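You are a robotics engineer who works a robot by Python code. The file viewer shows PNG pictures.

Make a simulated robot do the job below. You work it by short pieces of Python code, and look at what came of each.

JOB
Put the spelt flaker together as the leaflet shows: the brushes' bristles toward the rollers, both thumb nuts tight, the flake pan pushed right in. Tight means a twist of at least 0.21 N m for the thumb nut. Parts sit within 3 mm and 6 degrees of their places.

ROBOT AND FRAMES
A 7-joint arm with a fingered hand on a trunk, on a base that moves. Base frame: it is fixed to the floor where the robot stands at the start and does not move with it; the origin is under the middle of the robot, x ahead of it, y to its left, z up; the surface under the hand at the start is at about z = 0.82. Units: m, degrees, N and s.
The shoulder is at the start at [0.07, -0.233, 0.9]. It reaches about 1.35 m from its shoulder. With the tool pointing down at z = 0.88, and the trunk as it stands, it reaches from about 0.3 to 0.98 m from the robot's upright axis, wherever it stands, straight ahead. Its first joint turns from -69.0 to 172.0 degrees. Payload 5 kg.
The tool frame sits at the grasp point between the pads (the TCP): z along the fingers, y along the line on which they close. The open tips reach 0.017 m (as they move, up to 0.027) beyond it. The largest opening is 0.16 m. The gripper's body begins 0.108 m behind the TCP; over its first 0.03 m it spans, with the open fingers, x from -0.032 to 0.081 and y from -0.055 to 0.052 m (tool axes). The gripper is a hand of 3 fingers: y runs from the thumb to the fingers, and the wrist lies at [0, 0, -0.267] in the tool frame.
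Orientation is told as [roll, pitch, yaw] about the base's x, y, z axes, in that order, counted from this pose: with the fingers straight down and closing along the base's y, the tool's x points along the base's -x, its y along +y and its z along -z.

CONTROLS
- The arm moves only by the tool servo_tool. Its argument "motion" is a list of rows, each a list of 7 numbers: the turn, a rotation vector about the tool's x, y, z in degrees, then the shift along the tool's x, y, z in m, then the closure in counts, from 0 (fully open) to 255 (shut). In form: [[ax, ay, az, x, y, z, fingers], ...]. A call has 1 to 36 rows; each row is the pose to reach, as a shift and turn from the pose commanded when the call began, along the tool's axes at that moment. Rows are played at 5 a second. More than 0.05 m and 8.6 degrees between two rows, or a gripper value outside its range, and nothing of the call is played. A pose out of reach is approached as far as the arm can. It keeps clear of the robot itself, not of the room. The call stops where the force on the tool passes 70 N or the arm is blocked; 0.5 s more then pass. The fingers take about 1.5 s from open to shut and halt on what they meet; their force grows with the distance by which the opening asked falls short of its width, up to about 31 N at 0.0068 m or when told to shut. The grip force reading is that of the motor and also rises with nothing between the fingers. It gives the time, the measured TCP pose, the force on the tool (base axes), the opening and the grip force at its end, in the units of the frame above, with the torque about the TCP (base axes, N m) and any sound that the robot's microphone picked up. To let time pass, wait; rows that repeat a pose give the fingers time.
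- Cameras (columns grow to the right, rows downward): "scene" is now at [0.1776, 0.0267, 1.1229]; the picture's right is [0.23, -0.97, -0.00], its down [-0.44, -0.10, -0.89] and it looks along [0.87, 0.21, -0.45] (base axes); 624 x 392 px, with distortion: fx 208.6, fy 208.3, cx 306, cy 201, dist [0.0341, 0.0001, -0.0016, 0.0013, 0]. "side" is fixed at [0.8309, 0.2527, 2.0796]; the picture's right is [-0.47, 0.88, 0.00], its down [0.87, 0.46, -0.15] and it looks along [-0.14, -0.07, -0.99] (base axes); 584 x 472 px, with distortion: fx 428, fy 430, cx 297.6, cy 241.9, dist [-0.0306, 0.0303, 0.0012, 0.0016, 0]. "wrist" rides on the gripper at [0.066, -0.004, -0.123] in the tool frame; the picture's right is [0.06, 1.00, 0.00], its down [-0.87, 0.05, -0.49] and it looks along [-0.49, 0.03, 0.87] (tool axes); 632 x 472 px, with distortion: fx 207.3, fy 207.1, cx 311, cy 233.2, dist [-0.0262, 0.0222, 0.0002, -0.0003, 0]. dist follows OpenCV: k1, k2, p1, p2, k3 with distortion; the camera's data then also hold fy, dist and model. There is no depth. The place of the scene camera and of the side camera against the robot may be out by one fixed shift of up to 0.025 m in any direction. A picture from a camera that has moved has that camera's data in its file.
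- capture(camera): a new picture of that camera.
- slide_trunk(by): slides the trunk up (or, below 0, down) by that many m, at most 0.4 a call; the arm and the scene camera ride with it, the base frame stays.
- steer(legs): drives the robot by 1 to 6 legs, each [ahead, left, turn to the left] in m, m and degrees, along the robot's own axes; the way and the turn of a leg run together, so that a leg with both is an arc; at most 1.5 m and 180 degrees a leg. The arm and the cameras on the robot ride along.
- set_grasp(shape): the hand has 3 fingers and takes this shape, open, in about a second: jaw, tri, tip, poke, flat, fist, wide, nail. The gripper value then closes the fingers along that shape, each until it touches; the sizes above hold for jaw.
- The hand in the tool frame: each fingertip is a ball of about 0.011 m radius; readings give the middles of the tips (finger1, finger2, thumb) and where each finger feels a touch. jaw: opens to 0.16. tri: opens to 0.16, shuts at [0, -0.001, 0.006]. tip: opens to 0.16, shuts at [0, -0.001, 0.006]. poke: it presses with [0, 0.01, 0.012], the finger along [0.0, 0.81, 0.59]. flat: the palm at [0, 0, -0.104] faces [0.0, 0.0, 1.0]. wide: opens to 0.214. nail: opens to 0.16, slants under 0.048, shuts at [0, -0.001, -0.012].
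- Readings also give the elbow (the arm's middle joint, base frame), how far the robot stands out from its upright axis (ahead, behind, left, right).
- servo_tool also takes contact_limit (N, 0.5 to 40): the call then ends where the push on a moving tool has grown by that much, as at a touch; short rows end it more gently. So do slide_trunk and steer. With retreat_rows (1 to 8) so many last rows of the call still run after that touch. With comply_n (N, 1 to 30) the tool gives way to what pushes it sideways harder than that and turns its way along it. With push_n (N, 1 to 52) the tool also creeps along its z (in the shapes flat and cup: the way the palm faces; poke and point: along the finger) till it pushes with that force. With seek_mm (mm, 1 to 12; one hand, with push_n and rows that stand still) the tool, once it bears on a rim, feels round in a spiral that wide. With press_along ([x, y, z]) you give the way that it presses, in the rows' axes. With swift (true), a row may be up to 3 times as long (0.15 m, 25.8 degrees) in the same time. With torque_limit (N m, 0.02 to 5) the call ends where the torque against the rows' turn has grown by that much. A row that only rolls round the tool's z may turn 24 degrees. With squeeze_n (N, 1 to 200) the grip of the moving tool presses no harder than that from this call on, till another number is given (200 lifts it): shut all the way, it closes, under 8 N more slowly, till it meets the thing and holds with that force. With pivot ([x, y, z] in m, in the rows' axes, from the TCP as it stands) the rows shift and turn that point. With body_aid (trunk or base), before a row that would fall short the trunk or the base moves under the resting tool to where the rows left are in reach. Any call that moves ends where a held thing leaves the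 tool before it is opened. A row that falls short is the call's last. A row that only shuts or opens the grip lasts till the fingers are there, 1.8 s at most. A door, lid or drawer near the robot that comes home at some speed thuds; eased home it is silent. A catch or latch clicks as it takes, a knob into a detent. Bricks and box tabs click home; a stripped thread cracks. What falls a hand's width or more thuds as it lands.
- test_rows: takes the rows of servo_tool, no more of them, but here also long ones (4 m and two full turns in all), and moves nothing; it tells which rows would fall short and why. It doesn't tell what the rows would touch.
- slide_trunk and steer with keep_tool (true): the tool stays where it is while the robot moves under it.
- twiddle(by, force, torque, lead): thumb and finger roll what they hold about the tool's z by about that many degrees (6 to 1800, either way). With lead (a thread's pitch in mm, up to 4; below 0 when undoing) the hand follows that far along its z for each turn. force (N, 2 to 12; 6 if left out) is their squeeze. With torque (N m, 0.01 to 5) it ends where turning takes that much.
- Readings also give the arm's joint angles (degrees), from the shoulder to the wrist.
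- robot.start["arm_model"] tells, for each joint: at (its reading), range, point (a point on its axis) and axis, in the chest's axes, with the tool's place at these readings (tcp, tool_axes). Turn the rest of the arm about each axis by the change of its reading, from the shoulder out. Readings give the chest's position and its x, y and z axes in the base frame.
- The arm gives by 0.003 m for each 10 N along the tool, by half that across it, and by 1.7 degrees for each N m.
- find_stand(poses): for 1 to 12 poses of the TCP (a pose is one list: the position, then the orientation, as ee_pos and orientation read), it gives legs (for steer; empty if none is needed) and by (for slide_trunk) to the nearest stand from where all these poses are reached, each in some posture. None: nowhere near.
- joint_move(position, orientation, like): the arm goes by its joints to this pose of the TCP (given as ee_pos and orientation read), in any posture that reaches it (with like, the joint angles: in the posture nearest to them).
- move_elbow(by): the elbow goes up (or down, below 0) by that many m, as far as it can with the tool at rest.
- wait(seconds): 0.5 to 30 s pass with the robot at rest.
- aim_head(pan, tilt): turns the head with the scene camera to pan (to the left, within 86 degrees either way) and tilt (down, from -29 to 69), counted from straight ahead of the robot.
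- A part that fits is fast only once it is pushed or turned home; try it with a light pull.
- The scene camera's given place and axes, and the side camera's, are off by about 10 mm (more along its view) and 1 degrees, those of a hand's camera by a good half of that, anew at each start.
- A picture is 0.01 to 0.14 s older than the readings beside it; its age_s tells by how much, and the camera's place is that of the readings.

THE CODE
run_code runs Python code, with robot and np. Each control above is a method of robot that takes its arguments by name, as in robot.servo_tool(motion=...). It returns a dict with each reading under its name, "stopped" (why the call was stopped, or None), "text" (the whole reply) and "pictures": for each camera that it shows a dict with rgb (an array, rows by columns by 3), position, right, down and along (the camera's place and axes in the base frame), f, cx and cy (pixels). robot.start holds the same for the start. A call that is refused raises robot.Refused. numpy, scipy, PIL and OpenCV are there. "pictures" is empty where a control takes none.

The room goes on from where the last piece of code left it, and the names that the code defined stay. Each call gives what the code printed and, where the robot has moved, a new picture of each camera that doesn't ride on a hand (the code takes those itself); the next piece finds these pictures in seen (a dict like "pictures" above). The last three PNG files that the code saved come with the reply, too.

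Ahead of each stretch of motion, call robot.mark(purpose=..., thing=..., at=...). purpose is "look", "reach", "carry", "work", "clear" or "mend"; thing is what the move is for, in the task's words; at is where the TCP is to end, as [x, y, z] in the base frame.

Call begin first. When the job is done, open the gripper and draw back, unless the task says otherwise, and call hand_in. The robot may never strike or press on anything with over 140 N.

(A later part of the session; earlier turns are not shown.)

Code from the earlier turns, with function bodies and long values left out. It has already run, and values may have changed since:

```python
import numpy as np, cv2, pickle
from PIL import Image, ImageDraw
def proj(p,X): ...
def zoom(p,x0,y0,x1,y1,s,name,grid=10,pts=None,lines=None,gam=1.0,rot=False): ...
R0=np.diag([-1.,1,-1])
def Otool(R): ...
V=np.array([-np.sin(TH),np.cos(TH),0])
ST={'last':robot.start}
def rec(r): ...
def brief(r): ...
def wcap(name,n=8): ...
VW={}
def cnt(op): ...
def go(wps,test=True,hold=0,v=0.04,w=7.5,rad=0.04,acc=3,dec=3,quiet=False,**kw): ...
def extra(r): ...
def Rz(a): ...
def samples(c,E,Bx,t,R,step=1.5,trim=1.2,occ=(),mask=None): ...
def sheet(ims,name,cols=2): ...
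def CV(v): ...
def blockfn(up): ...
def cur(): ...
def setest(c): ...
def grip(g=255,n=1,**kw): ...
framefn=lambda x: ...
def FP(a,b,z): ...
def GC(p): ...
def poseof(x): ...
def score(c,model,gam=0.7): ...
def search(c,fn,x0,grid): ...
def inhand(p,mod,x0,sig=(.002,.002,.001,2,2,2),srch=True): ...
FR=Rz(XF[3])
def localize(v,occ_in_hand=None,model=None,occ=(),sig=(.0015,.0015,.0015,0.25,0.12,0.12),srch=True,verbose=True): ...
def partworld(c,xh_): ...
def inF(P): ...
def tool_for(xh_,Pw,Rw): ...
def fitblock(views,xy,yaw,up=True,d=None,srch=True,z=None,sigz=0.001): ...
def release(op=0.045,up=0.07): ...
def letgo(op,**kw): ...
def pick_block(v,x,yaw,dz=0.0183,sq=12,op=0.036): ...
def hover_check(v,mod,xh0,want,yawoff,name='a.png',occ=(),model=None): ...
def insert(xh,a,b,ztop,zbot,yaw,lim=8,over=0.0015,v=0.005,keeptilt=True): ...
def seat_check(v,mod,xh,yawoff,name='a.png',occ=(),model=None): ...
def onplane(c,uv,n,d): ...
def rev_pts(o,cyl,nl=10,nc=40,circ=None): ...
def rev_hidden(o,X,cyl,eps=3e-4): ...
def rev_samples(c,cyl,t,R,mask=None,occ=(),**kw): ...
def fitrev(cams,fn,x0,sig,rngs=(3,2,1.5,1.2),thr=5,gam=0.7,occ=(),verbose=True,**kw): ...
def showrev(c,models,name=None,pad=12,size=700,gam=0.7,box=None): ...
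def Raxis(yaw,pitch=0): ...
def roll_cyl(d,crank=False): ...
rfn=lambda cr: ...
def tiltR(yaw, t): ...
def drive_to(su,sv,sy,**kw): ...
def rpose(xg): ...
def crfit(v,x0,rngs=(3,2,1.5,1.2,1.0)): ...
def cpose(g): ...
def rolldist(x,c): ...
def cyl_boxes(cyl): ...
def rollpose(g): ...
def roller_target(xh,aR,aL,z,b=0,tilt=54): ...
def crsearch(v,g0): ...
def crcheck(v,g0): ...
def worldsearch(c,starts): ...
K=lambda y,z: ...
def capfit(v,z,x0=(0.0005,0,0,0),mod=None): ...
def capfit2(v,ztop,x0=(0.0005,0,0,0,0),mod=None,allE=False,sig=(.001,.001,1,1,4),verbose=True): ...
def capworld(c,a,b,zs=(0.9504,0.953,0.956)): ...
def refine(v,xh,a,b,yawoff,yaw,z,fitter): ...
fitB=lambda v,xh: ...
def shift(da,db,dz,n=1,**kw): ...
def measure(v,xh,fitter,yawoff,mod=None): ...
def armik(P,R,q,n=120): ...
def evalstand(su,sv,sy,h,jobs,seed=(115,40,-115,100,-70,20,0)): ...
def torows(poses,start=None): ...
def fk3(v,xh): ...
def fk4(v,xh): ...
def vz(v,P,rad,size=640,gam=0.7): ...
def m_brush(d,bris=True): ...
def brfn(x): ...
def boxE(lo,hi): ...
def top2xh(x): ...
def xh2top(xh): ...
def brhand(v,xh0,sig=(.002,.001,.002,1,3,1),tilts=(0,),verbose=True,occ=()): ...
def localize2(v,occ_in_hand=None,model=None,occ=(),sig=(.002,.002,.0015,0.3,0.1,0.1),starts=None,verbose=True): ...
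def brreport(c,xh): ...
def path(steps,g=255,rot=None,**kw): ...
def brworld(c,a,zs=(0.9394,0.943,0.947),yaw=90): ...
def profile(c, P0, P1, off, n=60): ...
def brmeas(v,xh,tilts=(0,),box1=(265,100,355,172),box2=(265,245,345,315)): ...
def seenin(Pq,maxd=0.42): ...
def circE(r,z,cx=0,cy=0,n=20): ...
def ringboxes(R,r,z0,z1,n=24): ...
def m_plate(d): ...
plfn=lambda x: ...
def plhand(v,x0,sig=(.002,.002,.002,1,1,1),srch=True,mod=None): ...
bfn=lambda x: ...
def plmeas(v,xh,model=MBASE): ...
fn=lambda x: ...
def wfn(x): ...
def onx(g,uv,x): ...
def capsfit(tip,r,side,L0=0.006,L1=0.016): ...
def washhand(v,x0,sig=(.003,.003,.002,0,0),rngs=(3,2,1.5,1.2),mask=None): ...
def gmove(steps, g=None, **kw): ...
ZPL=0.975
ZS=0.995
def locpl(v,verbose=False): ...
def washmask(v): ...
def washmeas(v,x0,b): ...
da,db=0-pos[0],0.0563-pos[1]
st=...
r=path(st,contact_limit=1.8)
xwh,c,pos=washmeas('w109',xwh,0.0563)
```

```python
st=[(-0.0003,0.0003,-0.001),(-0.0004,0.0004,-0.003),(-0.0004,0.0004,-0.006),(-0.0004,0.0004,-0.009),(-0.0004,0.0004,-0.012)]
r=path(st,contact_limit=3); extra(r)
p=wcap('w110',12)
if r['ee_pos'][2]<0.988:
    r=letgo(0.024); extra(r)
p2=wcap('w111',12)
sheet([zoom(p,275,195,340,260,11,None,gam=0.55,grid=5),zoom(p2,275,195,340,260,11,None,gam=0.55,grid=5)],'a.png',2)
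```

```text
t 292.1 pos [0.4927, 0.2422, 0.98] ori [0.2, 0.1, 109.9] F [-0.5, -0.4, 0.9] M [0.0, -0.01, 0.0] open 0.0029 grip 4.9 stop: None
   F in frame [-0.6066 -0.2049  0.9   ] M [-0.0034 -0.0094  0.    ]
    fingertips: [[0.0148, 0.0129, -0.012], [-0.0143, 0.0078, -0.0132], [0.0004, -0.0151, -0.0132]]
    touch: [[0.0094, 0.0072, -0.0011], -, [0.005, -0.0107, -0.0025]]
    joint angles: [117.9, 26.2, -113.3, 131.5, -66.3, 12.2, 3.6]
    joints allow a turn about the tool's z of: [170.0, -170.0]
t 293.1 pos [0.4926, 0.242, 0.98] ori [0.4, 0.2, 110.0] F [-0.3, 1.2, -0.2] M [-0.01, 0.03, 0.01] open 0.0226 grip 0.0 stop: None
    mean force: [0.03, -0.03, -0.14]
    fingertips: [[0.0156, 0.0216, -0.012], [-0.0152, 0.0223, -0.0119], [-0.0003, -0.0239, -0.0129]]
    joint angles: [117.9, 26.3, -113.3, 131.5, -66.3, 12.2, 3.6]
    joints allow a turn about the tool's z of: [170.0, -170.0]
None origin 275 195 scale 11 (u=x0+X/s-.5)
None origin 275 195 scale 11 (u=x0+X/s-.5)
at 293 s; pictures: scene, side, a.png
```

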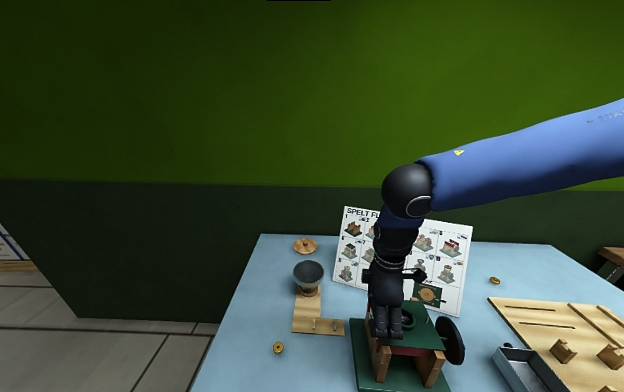

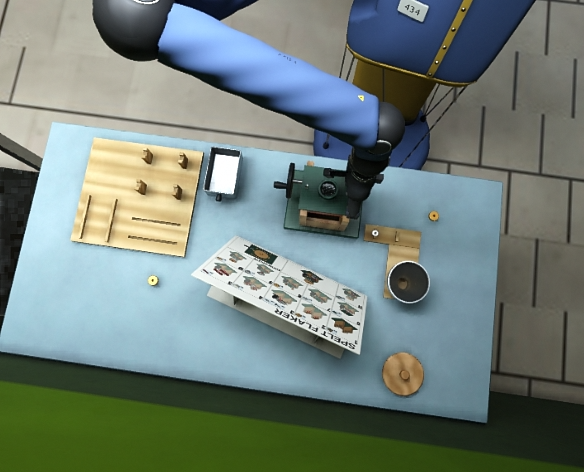

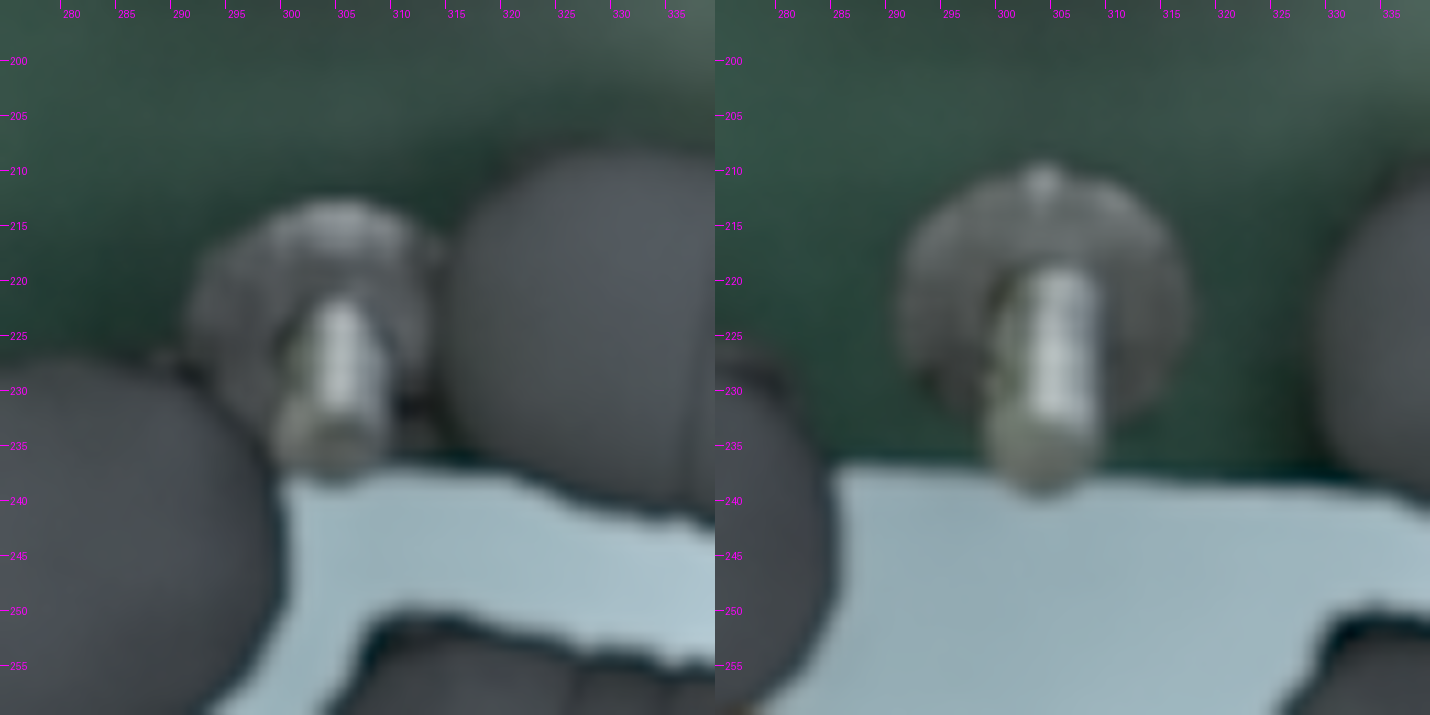

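```python
p0,Rc=cur()
robot.mark(purpose='clear',thing='washer on the left stud',at=[0.515,0.315,1.04])
r=go([(p0+[0,0,0.03],110,cnt(0.03)),(p0+[0,0.01,0.06],102,cnt(0.06)),([0.515,0.315,1.04],55,cnt(0.16))],v=0.04,w=8,rad=0.03)
robot.mark(purpose='reach',thing='second washer',at=[0.5262,0.3525,0.843])
r=rec(robot.set_grasp(shape='tip')); ST['g']=0; brief(r); extra(r)
tg=np.array([0.5262,0.3538,0.868])-0.002*V
wps=[(tg+[0,0.004,0.135],22,cnt(0.024)),(tg+[0,0.001,0.06],20,cnt(0.024)),(tg,20,cnt(0.024))]
r=go(wps,v=0.035,w=8,rad=0.02,dec=5)
p=wcap('w112',12); c=CV('w112')
xw=fitrev([c],wfn,[0.5262,0.3538,0.8342,0.009,0.0035,0.0016],[.003,.003,.001,.0001,.0002,0],rngs=(4,3,2,1.5,1.2),nc=32,nl=1)
xwh,im=washhand('w112',np.r_[(c['tR']@R0.T).T@(xw[:3]-c['tp']),0,0],sig=(.002,.002,.0005,0,0),rngs=(1.5,1.2)); im.save('a.png')
zoom(p,160,130,470,330,4,'b.png',grid=20,gam=0.6)
```

```text
t 295.5 pos [0.5159, 0.316, 1.0396] ori [0.1, -0.1, 55.2] F [0.6, 0.2, -0.6] M [-0.01, 0.0, 0.01] open 0.137 grip 0.1 stop: None
    fingertips: [[0.0146, 0.0827, 0.0073], [-0.0159, 0.0832, 0.0063], [0.0003, -0.0852, 0.0052]]
    joint angles: [119.3, 20.8, -107.1, 123.6, -69.7, 18.9, 57.9]
    joints allow a turn about the tool's z of: [110.0, -230.0]
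t 296.4 pos [0.5159, 0.316, 1.0395] ori [0.1, -0.1, 55.3] F [-0.9, -0.1, -0.1] M [0.03, -0.01, -0.01] open 0.1594 grip 0.0 stop: None
    fingertips: [[0.0144, 0.0909, 0.0068], [-0.015, 0.0912, 0.0057], [-0.0003, -0.0922, 0.0045]]
    joint angles: [119.2, 20.8, -107.2, 123.6, -69.6, 18.9, 57.8]
t 299.4 pos [0.5253, 0.3522, 0.8693] ori [0.0, -0.1, 20.0] F [0.2, -0.2, 0.5] M [0.0, 0.03, -0.01] open 0.0265 grip 0.1 stop: None
    fingertips: [[0.0149, 0.0213, 0.0059], [-0.015, 0.0219, 0.0065], [-0.0001, -0.0242, 0.0044]]
    joint angles: [104.9, 15.0, -113.2, 117.6, -66.6, 3.8, 91.4]
    joints allow a turn about the tool's z of: [80.0, -270.0]
fitrev n 90 rms px 0.28 x [0.5256 0.3534 0.834  0.009  0.0035 0.0016] sd [0.0004 0.0002 0.0009 0.0001 0.0001 0.    ]
fitrev n 90 rms px 0.31 x [ 0.0013  0.0003 -0.0357  0.      0.    ] sd [0.0002 0.0001 0.0005 0.     0.    ]
b.png origin 160 130 scale 4 (u=x0+X/s-.5)
at 299 s; pictures: scene, side, a.png, b.png
```

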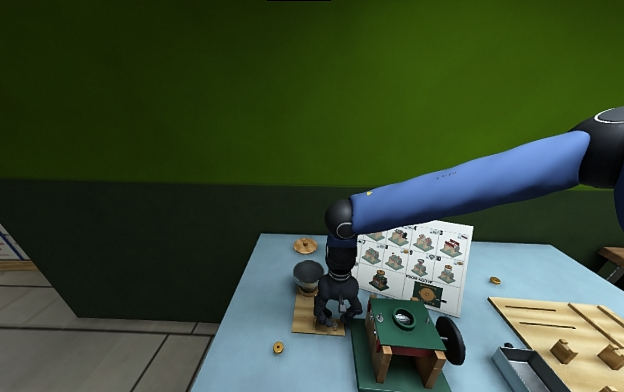

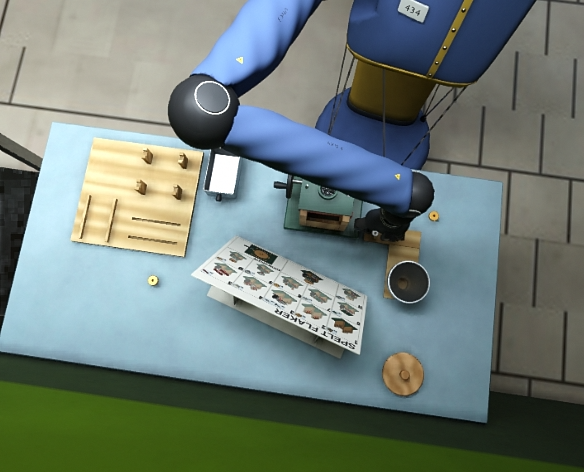

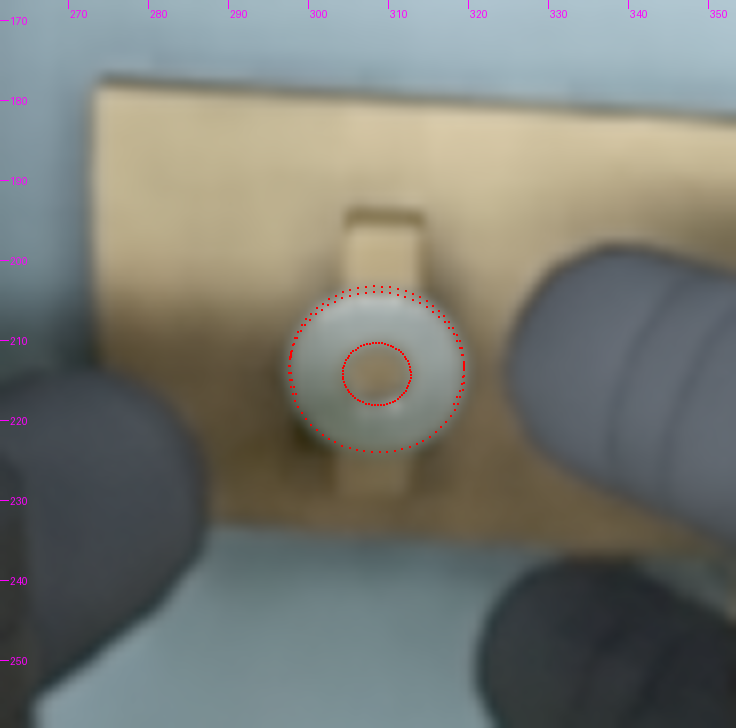

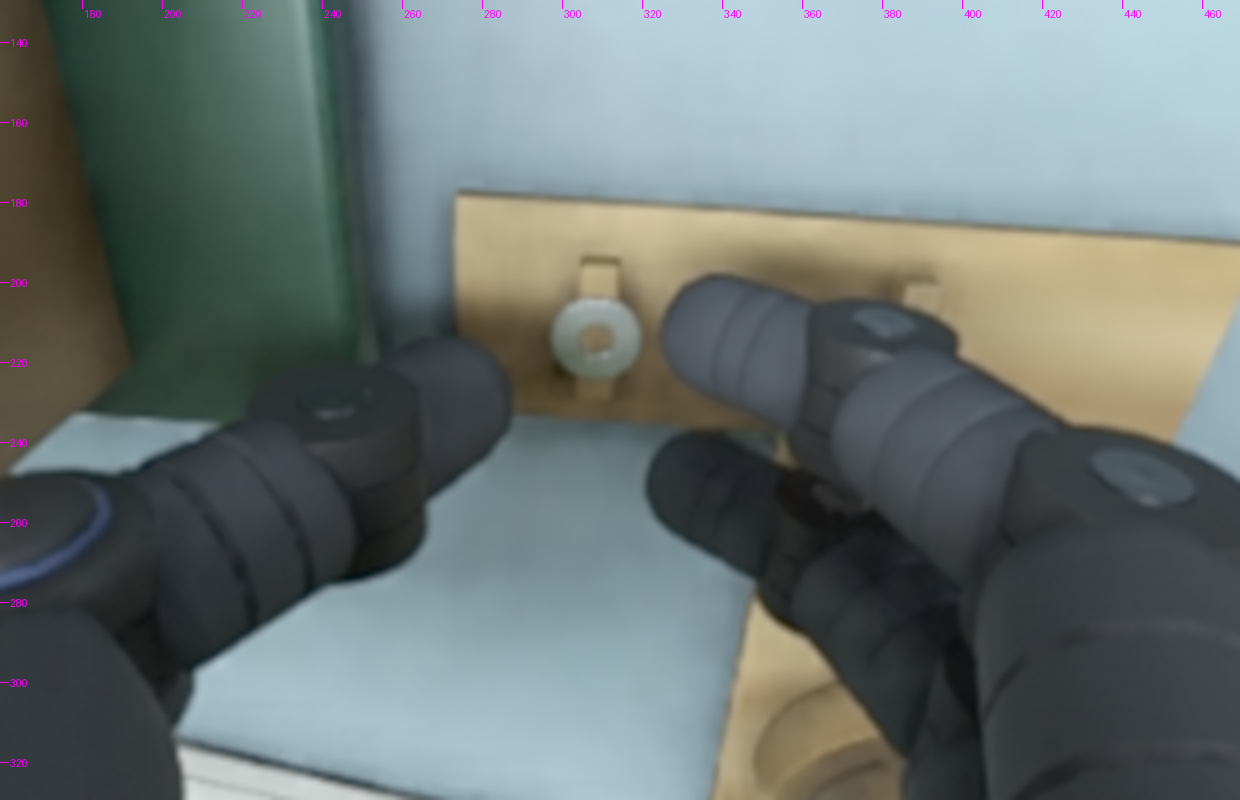

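```python
r=gmove([(0.0005,-0.0006,-0.004),(0.0011,-0.0014,-0.011),(0.0013,-0.0017,-0.018),(0.0013,-0.0017,-0.023),(0.0013,-0.0017,-0.026),(0.0013,-0.0017,-0.028),(0.0013,-0.0017,-0.030)],contact_limit=2)
p=wcap('w113',12)
xwh,im=washhand('w113',[0,0.002,-0.008,0,0],sig=(.002,.002,.001,0,0),mask=washmask('w113')); im.save('a.png')
```

```text
t 301.3 pos [0.5278, 0.3519, 0.8451] ori [0.1, -0.1, 20.0] F [0.1, 0.1, 1.4] M [0.05, 0.04, 0.0] open 0.0235 grip 0.1 stop: stopped in row 6: the force on the tool changed by as much as was asked; the commanded pose now lies on the row's line, as far along as the tool got
    fingertips: [[0.0156, 0.0221, 0.0058], [-0.0147, 0.0218, 0.0069], [0.0002, -0.024, 0.0052]]
    touch: [[0.017, 0.0206, 0.0179], -, -]
    joint angles: [103.3, 14.8, -114.7, 116.7, -65.5, 1.9, 90.5]
    joints allow a turn about the tool's z of: [80.0, -270.0]
    stopped in row 6: the force on the tool changed by as much as was asked; the commanded pose now lies on the row's line, as far along as the tool got
fitrev n 89 rms px 0.31 x [-0.001   0.0031 -0.0091  0.      0.    ] sd [0.0004 0.0001 0.0007 0.     0.    ]
at 301 s; pictures: scene, side, a.png
```

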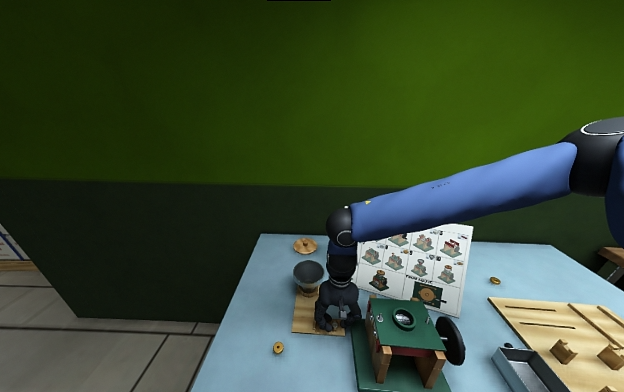

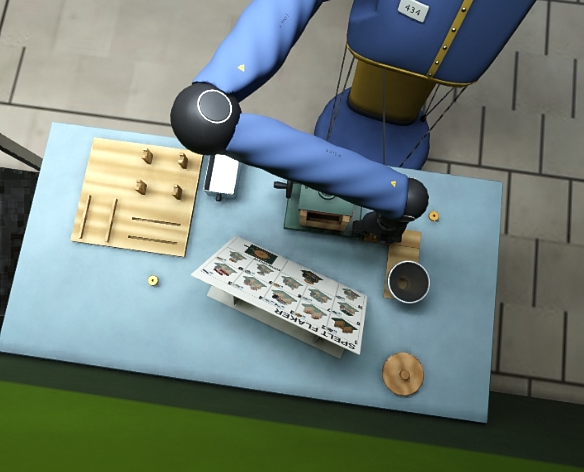

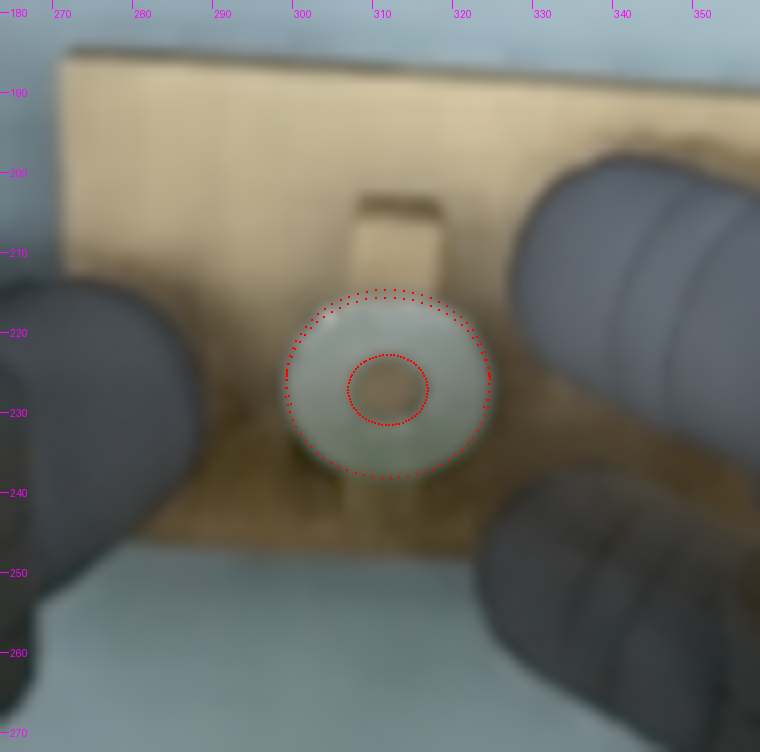

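```python
r=gmove([(0,0,0)]*4,g=255,squeeze_n=6)
p=wcap('w114',8)
robot.mark(purpose='carry',thing='second washer',at=[float(q) for q in FP(0,-0.0563,0.995)])
r=gmove([(0,0,0.004),(0,0,0.012),(0,0,0.020),(0,0,0.028)],g=255)
p2=wcap('w115',12)
xwh,im=washhand('w115',[0,0.003,-0.009,0,0],sig=(.002,.002,.001,6,6),mask=washmask('w115'))
sheet([zoom(p,275,195,345,265,10,None,gam=0.55,grid=5),im],'a.png',2)
```

```text
t 302.9 pos [0.5275, 0.3527, 0.8453] ori [0.2, -0.1, 20.1] F [-1.0, 3.4, 0.8] M [0.01, 0.02, -0.02] open 0.0106 grip 5.1 stop: stopped in row 4: the held thing left the tool; the commanded pose is now the measured one
    mean force: [0.09, 0.27, 1.1]
    fingertips: [[0.0149, 0.013, 0.0064], [-0.0152, 0.0127, 0.0061], [-0.0004, -0.0158, 0.0037]]
    touch: [[0.0152, 0.005, 0.0104], [-0.0133, 0.0056, 0.0111], -]
    joint angles: [103.2, 14.7, -114.6, 116.7, -65.5, 1.8, 90.6]
    joints allow a turn about the tool's z of: [80.0, -270.0]
    stopped in row 4: the held thing left the tool; the commanded pose is now the measured one
t 304.0 pos [0.5286, 0.3514, 0.8514] ori [0.1, 0.0, 20.1] F [-0.6, -0.2, 0.4] M [0.01, 0.0, 0.04] open 0.0057 grip 6.1 stop: stopped in row 3: the held thing left the tool; the commanded pose is now the measured one
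    fingertips: [[0.0148, 0.0066, 0.0042], [-0.0152, 0.0069, 0.004], [0.0003, -0.0131, 0.0034]]
    touch: [-, [-0.0085, 0.0035, 0.0162], -]
    joint angles: [103.6, 14.9, -114.2, 116.9, -66.0, 2.3, 90.6]
    joints allow a turn about the tool's z of: [80.0, -270.0]
    stopped in row 3: the held thing left the tool; the commanded pose is now the measured one
fitrev n 18 rms px 0.46 x [ 0.0015  0.0008 -0.0086 -1.5337 -5.5452] sd [0.0007 0.0003 0.0011 5.497  7.6637]
None origin 275 195 scale 10 (u=x0+X/s-.5)
at 304 s; pictures: scene, side, a.png
```

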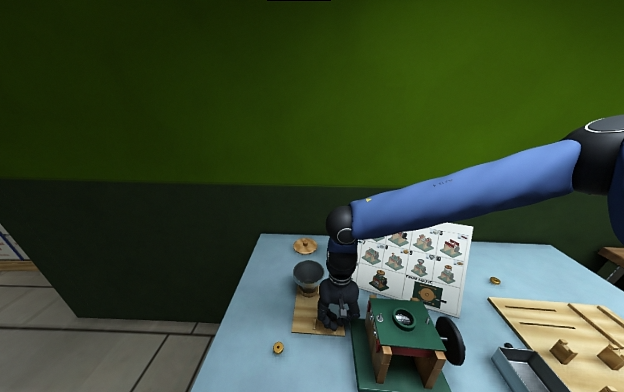

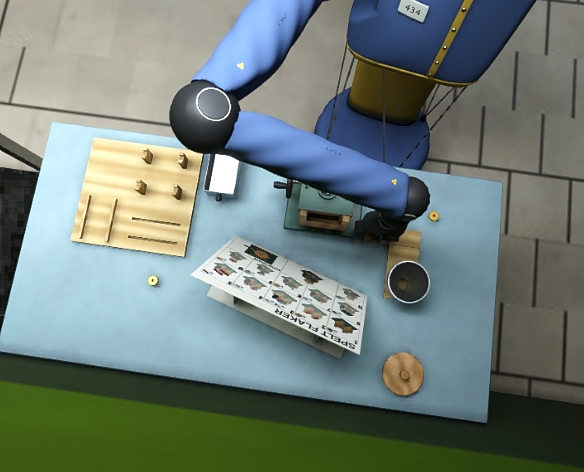

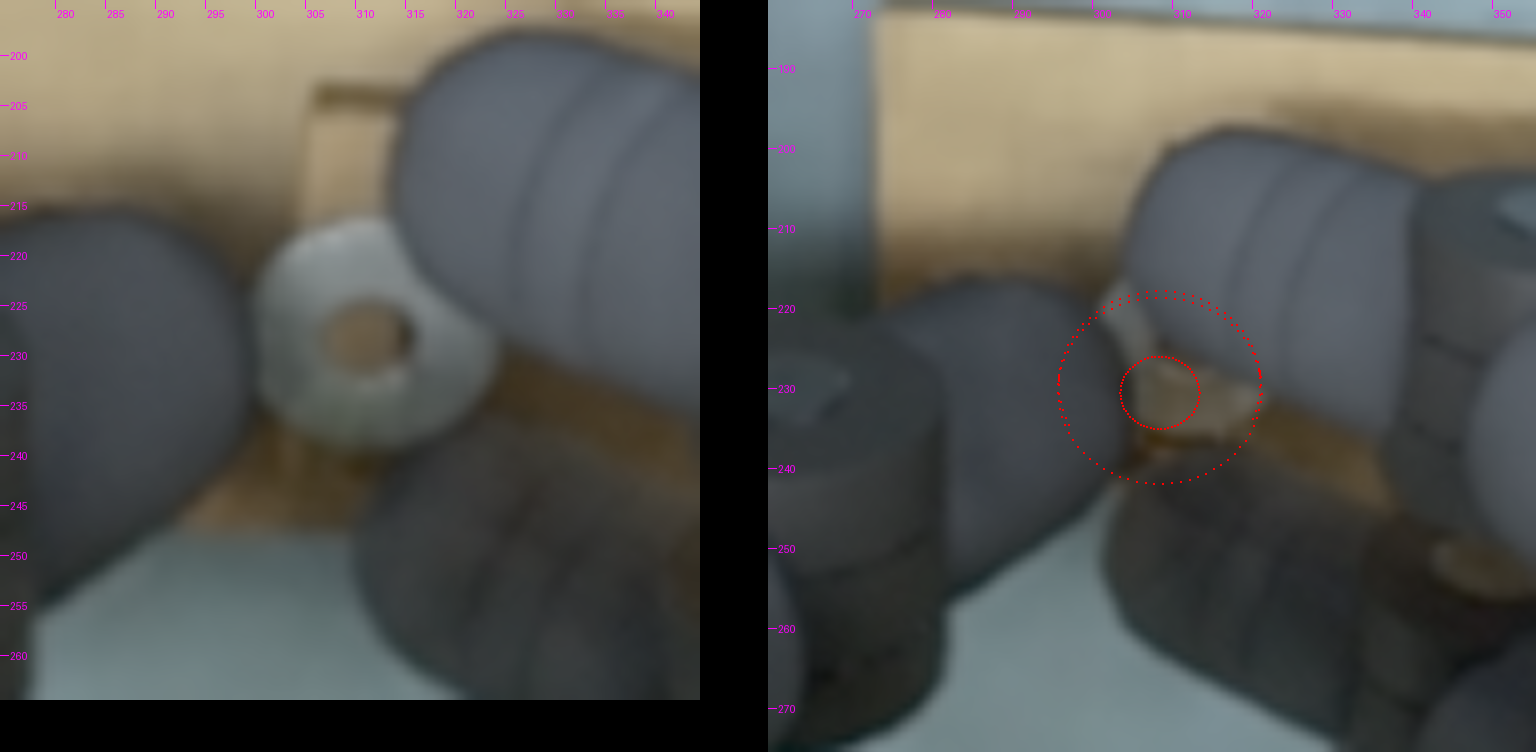

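```python
robot.mark(purpose='mend',thing='second washer',at=[0.528,0.352,0.857])
g1=cnt(0.028)
r=rec(robot.servo_tool(motion=[[0,0,0,0,0,-0.003,255],[0,0,0,0,0,-0.006,255],[0,0,0,0,0,-0.006,g1]])); ST['g']=g1; brief(r); extra(r)
p=wcap('w116',12)
xwh,im=washhand('w116',[0,0.003,-0.021,0,0],sig=(.003,.003,.001,10,10),mask=washmask('w116'))
sheet([zoom(p,275,185,345,255,10,None,gam=0.55,grid=5),im],'a.png',2)
```

```text
t 305.4 pos [0.5282, 0.3512, 0.8575] ori [0.1, -0.1, 20.1] F [-0.4, -0.7, -0.4] M [-0.03, -0.01, 0.01] open 0.0285 grip 0.0 stop: None
    fingertips: [[0.0156, 0.025, 0.0064], [-0.0152, 0.0234, 0.0061], [0.0, -0.0264, 0.0048]]
    joint angles: [104.0, 15.0, -113.8, 117.0, -66.2, 2.8, 90.7]
    joints allow a turn about the tool's z of: [80.0, -270.0]
fitrev n 91 rms px 0.29 x [ 0.0003  0.0032 -0.0219 -0.6336  1.2755] sd [0.0005 0.0001 0.001  2.1031 1.8712]
None origin 275 185 scale 10 (u=x0+X/s-.5)
at 305 s; pictures: scene, side, a.png
```

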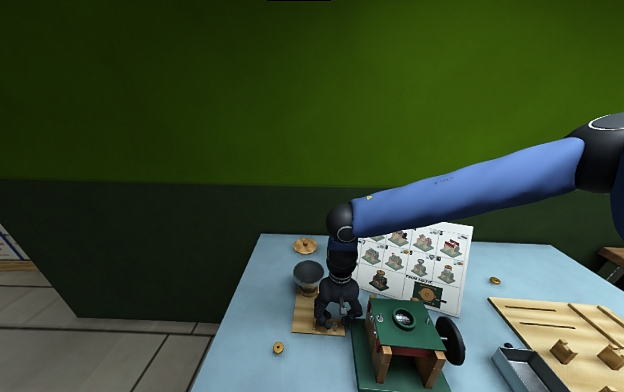

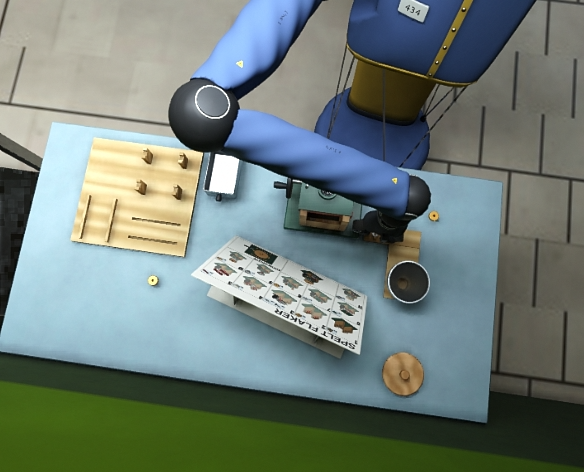

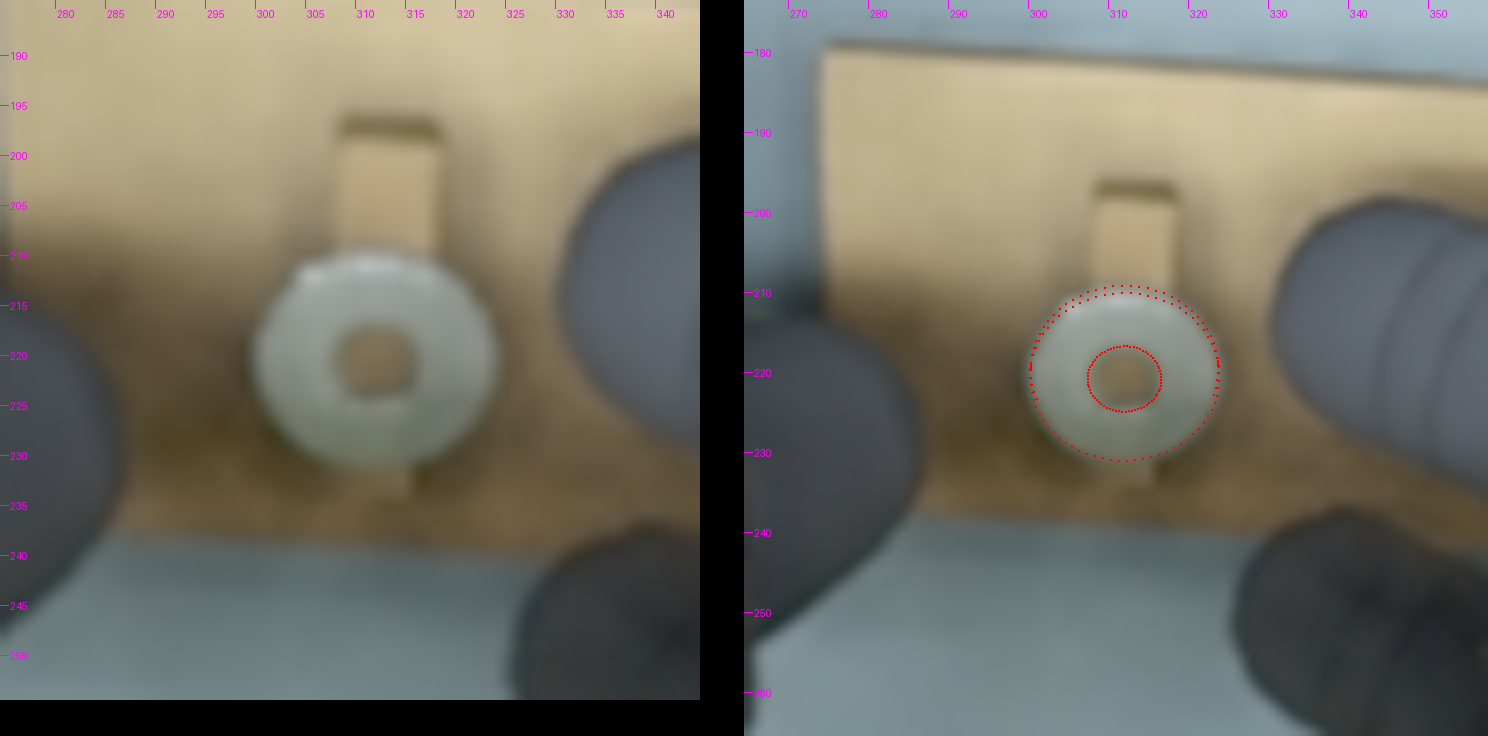

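```python
c=CV('w116'); setest(c)
Wp=c['tp']+c['tR']@R0.T@xwh[:3]; print(Wp)
xwant=np.array([-0.0078,-0.0008,-0.0085,0,-4,0])
tp,tR=tool_for(xwant,Wp,Rz(20)); print(tp,Otool(tR))
robot.mark(purpose='mend',thing='second washer',at=[float(q) for q in tp])
r=go([(tp+[0,0,0.009],tR),(tp+[0,0,0.003],tR)],v=0.005,w=1.5,acc=2,dec=2,rad=0.003,contact_limit=2)
r=gmove([(0,0,0)]*5,push_n=2.5)
p=wcap('w117',12)
xwh,im=washhand('w117',[-0.0078,-0.0008,-0.0085,-4,0],sig=(.002,.002,.001,0,0),mask=washmask('w117')); im.save('a.png')
```

```text
[0.5274 0.3544 0.8356]
[0.5347 0.3573 0.8441] [ 4.  0. 20.]
t 306.8 pos [0.5354, 0.3572, 0.847] ori [3.8, 0.1, 20.1] F [-0.1, -0.5, -0.4] M [0.02, 0.02, 0.01] open 0.0286 grip 0.0 stop: None
    fingertips: [[0.0156, 0.025, 0.0064], [-0.0152, 0.0234, 0.0061], [0.0, -0.0264, 0.0048]]
    joint angles: [102.2, 17.3, -113.5, 116.2, -63.5, 1.9, 87.9]
    joints allow a turn about the tool's z of: [80.0, -270.0]
t 308.0 pos [0.5353, 0.3568, 0.8465] ori [3.7, 0.0, 20.1] F [0.7, -1.0, 1.5] M [-0.08, -0.01, 0.01] open 0.0286 grip 0.0 stop: None
    mean force: [0.42, -0.57, 1.59]
    fingertips: [[0.0156, 0.025, 0.0064], [-0.0152, 0.0234, 0.0061], [0.0, -0.0264, 0.0048]]
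    touch: [-, -, [-0.0001, -0.0284, 0.0174]]
    joint angles: [102.2, 17.2, -113.5, 116.2, -63.6, 1.8, 87.9]
    joints allow a turn about the tool's z of: [80.0, -270.0]
fitrev n 89 rms px 0.34 x [-0.0076 -0.0008 -0.0116 -4.      0.    ] sd [0.0004 0.0001 0.0008 0.     0.    ]
at 308 s; pictures: scene, side, a.png
```

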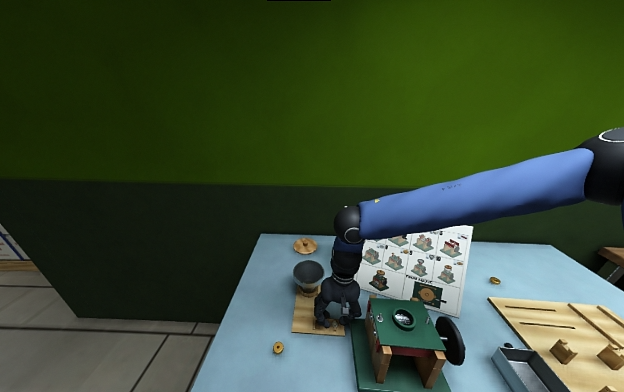

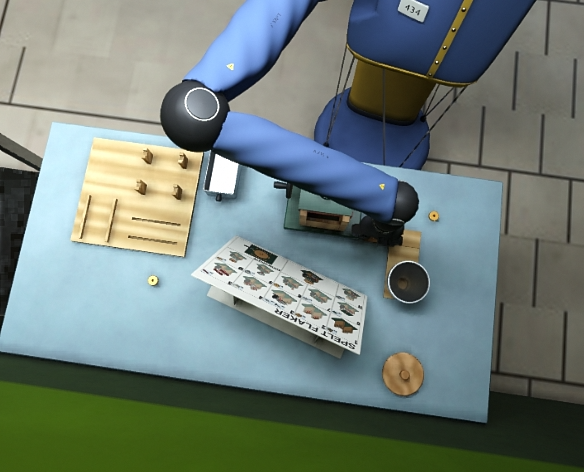

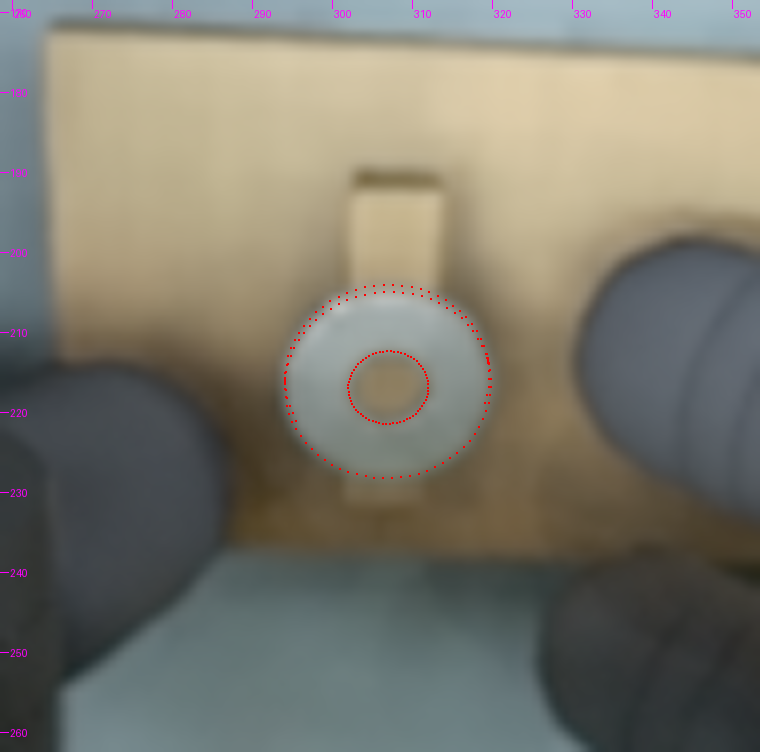

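```python
g1=float(ST['g'])
rows=[[1.2,0,0,0,0,0,g1],[2.4,0,0,0,-0.0003,0,g1]]+[[2.4,0,0,0,-0.0003,0,g1]]*4
r=rec(robot.servo_tool(motion=rows,push_n=3,pivot=[0,-0.0284,0.0174])); brief(r); extra(r)
p=wcap('w118',12)
xwh,im=washhand('w118',[-0.0078,-0.0008,-0.010,-1.3,0],sig=(.002,.002,.0005,0,0),mask=washmask('w118')); im.save('a.png')
if abs(xwh[0]+0.0078)<0.002 and abs(xwh[1]+0.0006)<0.002:
    r=gmove([(0,0,0)]*4,g=255,push_n=3,squeeze_n=5)
    p=wcap('w119',12); zoom(p,275,190,345,260,11,'b.png',gam=0.55,grid=5)
```

```text
t 309.4 pos [0.5351, 0.3568, 0.846] ori [1.6, -0.1, 20.1] F [0.5, 0.6, 3.4] M [-0.09, -0.01, 0.0] open 0.0277 grip 0.1 stop: None
    mean force: [0.04, 0.45, 2.72]
    fingertips: [[0.0156, 0.025, 0.0064], [-0.0152, 0.0234, 0.0061], [0.0, -0.0264, 0.0048]]
    touch: [-, -, [0.0013, -0.0301, 0.0196]]
    joint angles: [102.5, 15.6, -113.8, 115.7, -65.1, 2.0, 89.0]
    joints allow a turn about the tool's z of: [80.0, -270.0]
fitrev n 89 rms px 0.30 x [-0.0078 -0.0012 -0.0106 -1.3     0.    ] sd [0.0003 0.0001 0.0006 0.     0.    ]
t 311.4 pos [0.5359, 0.3568, 0.8454] ori [1.7, 0.0, 20.1] F [-0.2, -0.9, 3.4] M [-0.04, -0.01, 0.04] open 0.0064 grip 5.7 stop: None
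    mean force: [-0.27, -0.36, 2.74]
    fingertips: [[0.0154, 0.0164, 0.006], [-0.0148, 0.008, 0.0055], [0.0008, -0.0128, 0.0041]]
    touch: [[0.0123, 0.0093, 0.0102], -, [0.004, -0.008, 0.0102]]
    joint angles: [102.4, 15.7, -113.8, 115.6, -65.0, 2.0, 88.8]
    joints allow a turn about the tool's z of: [80.0, -270.0]
b.png origin 275 190 scale 11 (u=x0+X/s-.5)
at 311 s; pictures: scene, side, a.png, b.png
```

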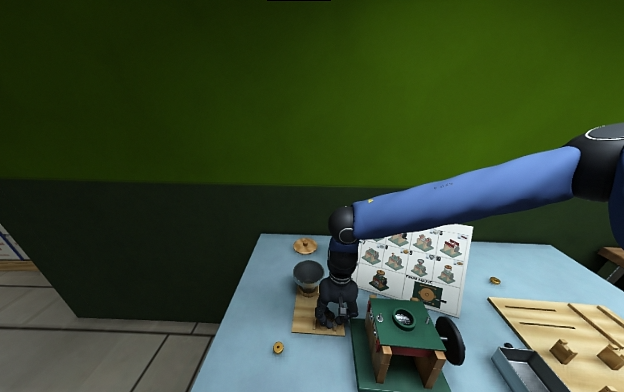

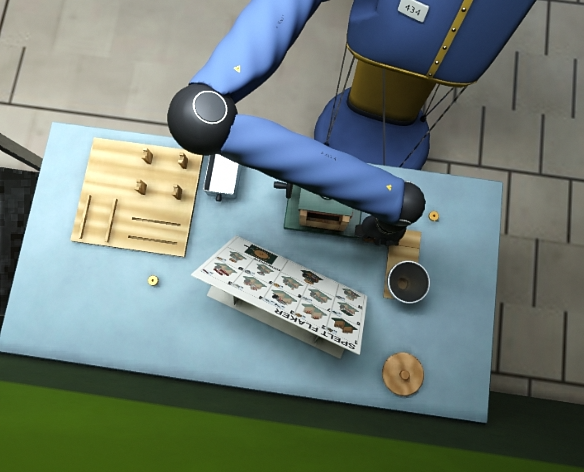

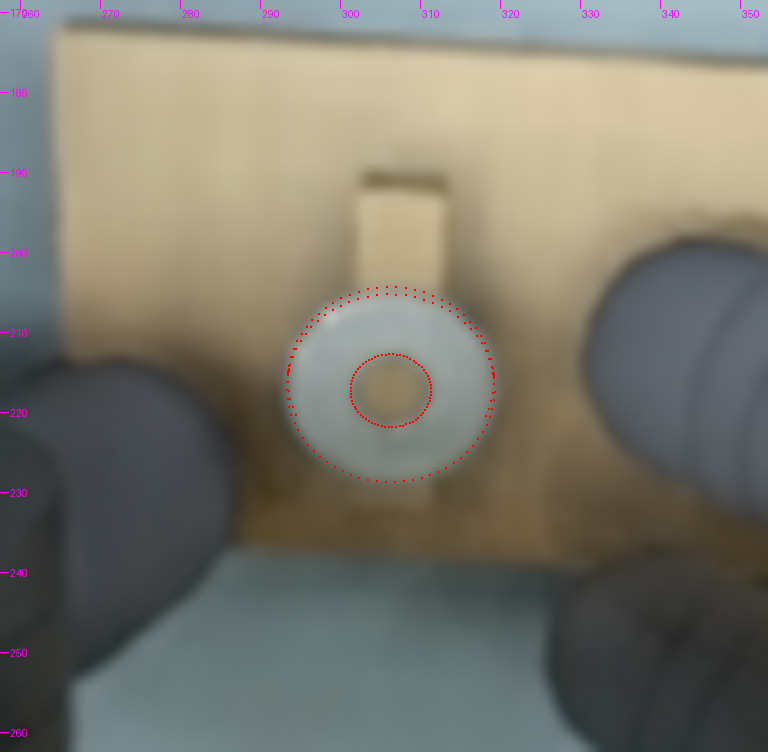

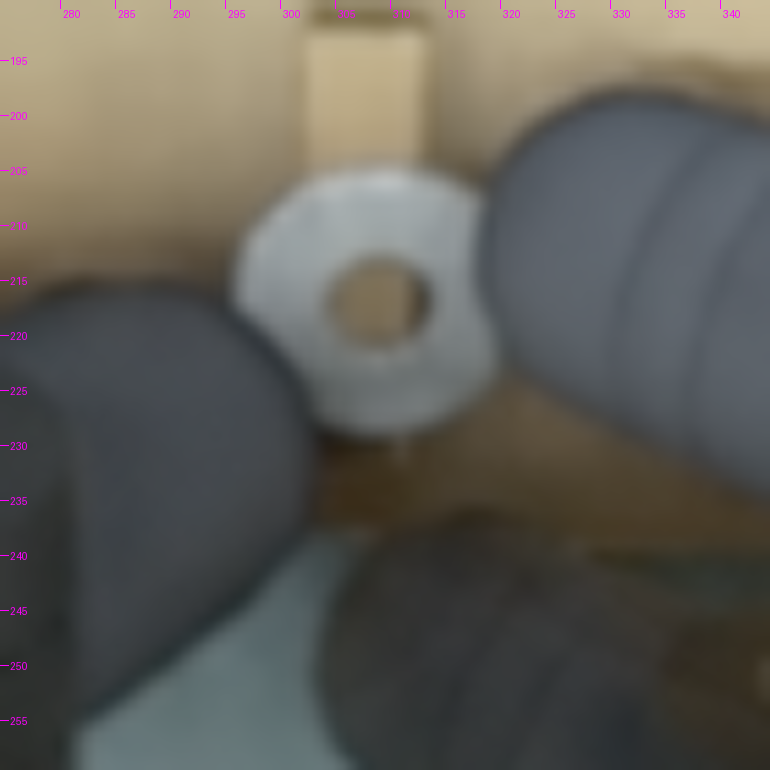

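```python
r=gmove([(0,0,0.0015),(0,0,0.003),(0,0,0.0048)],g=255)
p=wcap('w120',12)
xwh,im=washhand('w120',[-0.0078,0.0005,-0.0106,-1.3,0],sig=(.002,.002,.002,8,8),mask=washmask('w120'))
sheet([zoom(p,275,190,345,260,11,None,gam=0.55,grid=5),im],'a.png',2)
```

```text
t 312.5 pos [0.5354, 0.3572, 0.8486] ori [1.8, -0.2, 20.2] F [0.1, 0.4, 1.1] M [-0.04, 0.0, -0.02] open 0.0042 grip 4.9 stop: None
    fingertips: [[0.015, 0.0112, 0.0051], [-0.0149, 0.0072, 0.0052], [0.0008, -0.0113, 0.0029]]
    touch: [[0.0135, 0.0068, 0.0135], -, [0.0027, -0.0076, 0.0132]]
    joint angles: [102.7, 15.8, -113.6, 115.9, -65.1, 2.2, 89.0]
    joints allow a turn about the tool's z of: [80.0, -270.0]
fitrev n 42 rms px 0.33 x [-0.0079  0.0001 -0.013   2.6347  3.2798] sd [0.001  0.0002 0.0022 4.6646 3.1337]
None origin 275 190 scale 11 (u=x0+X/s-.5)
at 312 s; pictures: scene, side, a.png
```

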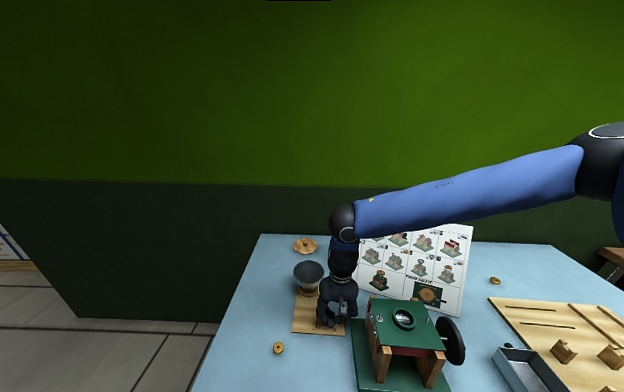

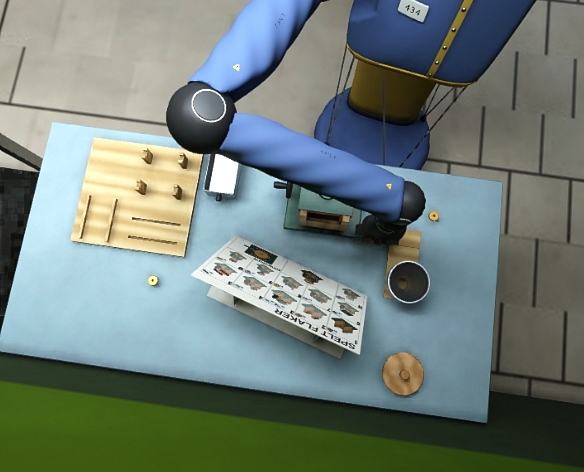

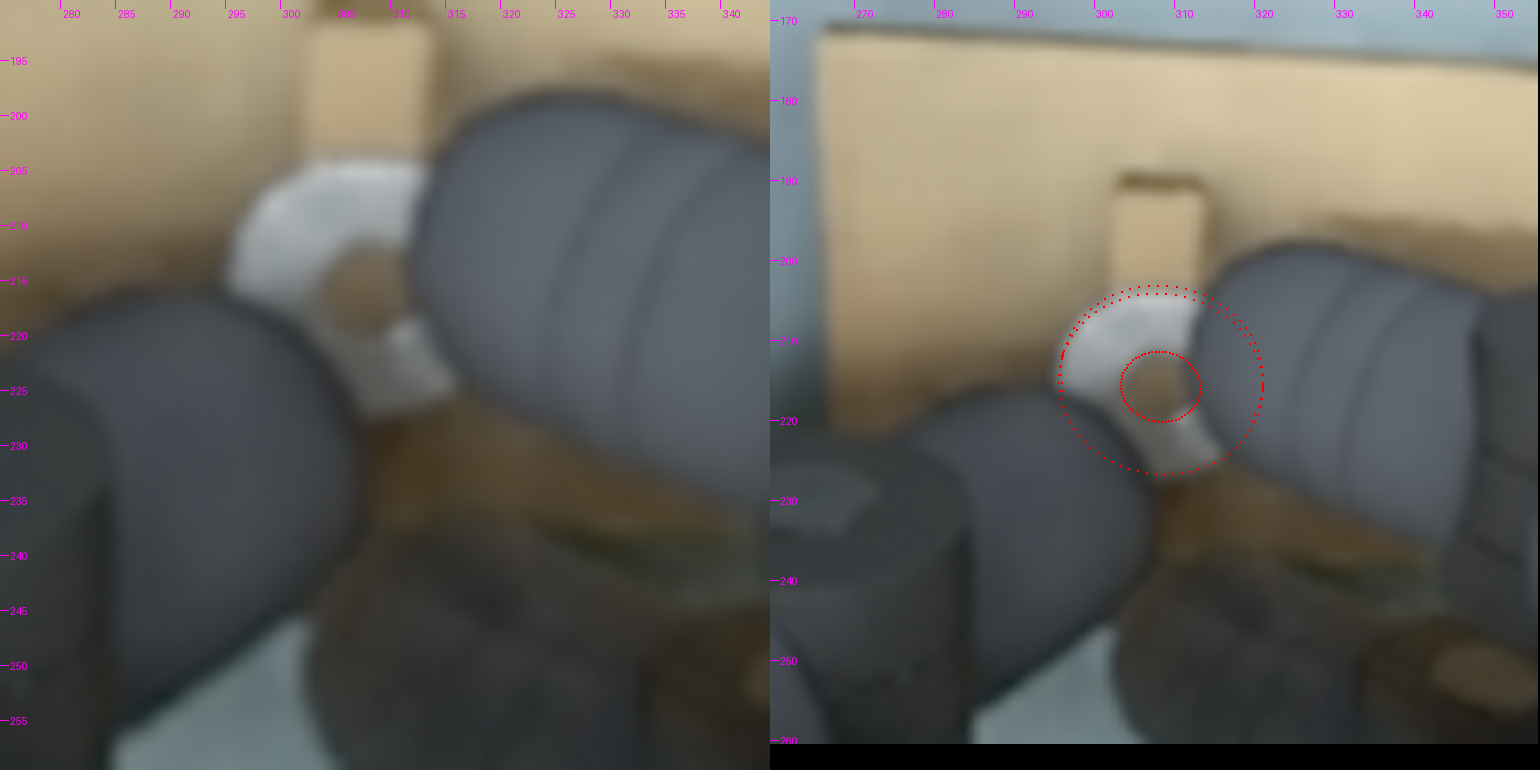

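```python
robot.mark(purpose='mend',thing='second washer',at=[0.533,0.35,0.832])
p0,Rc=cur()
r=go([(p0+[0,0,0.008],Rc,255),(p0+[0,0,0.03],12,cnt(0.02)),([0.533,0.350,0.958],-35,cnt(0.06))],v=0.025,w=8,rad=0.004,acc=4)
r=rec(robot.set_grasp(shape='nail')); ST['g']=0; brief(r)
p=wcap('w121',12); c=CV('w121')
xw=fitrev([c],wfn,[0.527,0.3545,0.8345,0.009,0.0035,0.0016],[.003,.003,.001,.0001,.0002,0],rngs=(4,3,2,1.5,1.2),nc=32,nl=1)
showrev(c,[wfn(xw)],'a.png',size=700,pad=30)
```

```text
t 314.9 pos [0.5331, 0.3508, 0.9596] ori [-0.1, 0.0, -35.2] F [-0.8, -0.3, -0.2] M [0.01, 0.01, 0.01] open 0.0593 grip 0.0 stop: None
    fingertips: [[0.0152, 0.0401, 0.0067], [-0.0149, 0.0395, 0.0055], [0.0002, -0.0416, 0.0054]]
    joint angles: [111.8, 16.6, -109.7, 118.4, -68.8, 12.1, 146.5]
    joints allow a turn about the tool's z of: [20.0, -330.0]
t 315.8 pos [0.533, 0.3508, 0.9594] ori [-0.3, 0.0, -35.0] F [0.0, 0.2, 0.7] M [-0.01, 0.04, 0.02] open 0.158 grip 0.2 stop: None
fitrev n 96 rms px 0.12 x [0.5281 0.3541 0.8345 0.009  0.0033 0.0016] sd [0.0002 0.0002 0.001  0.0001 0.0001 0.    ]
at 316 s; pictures: scene, side, a.png
```

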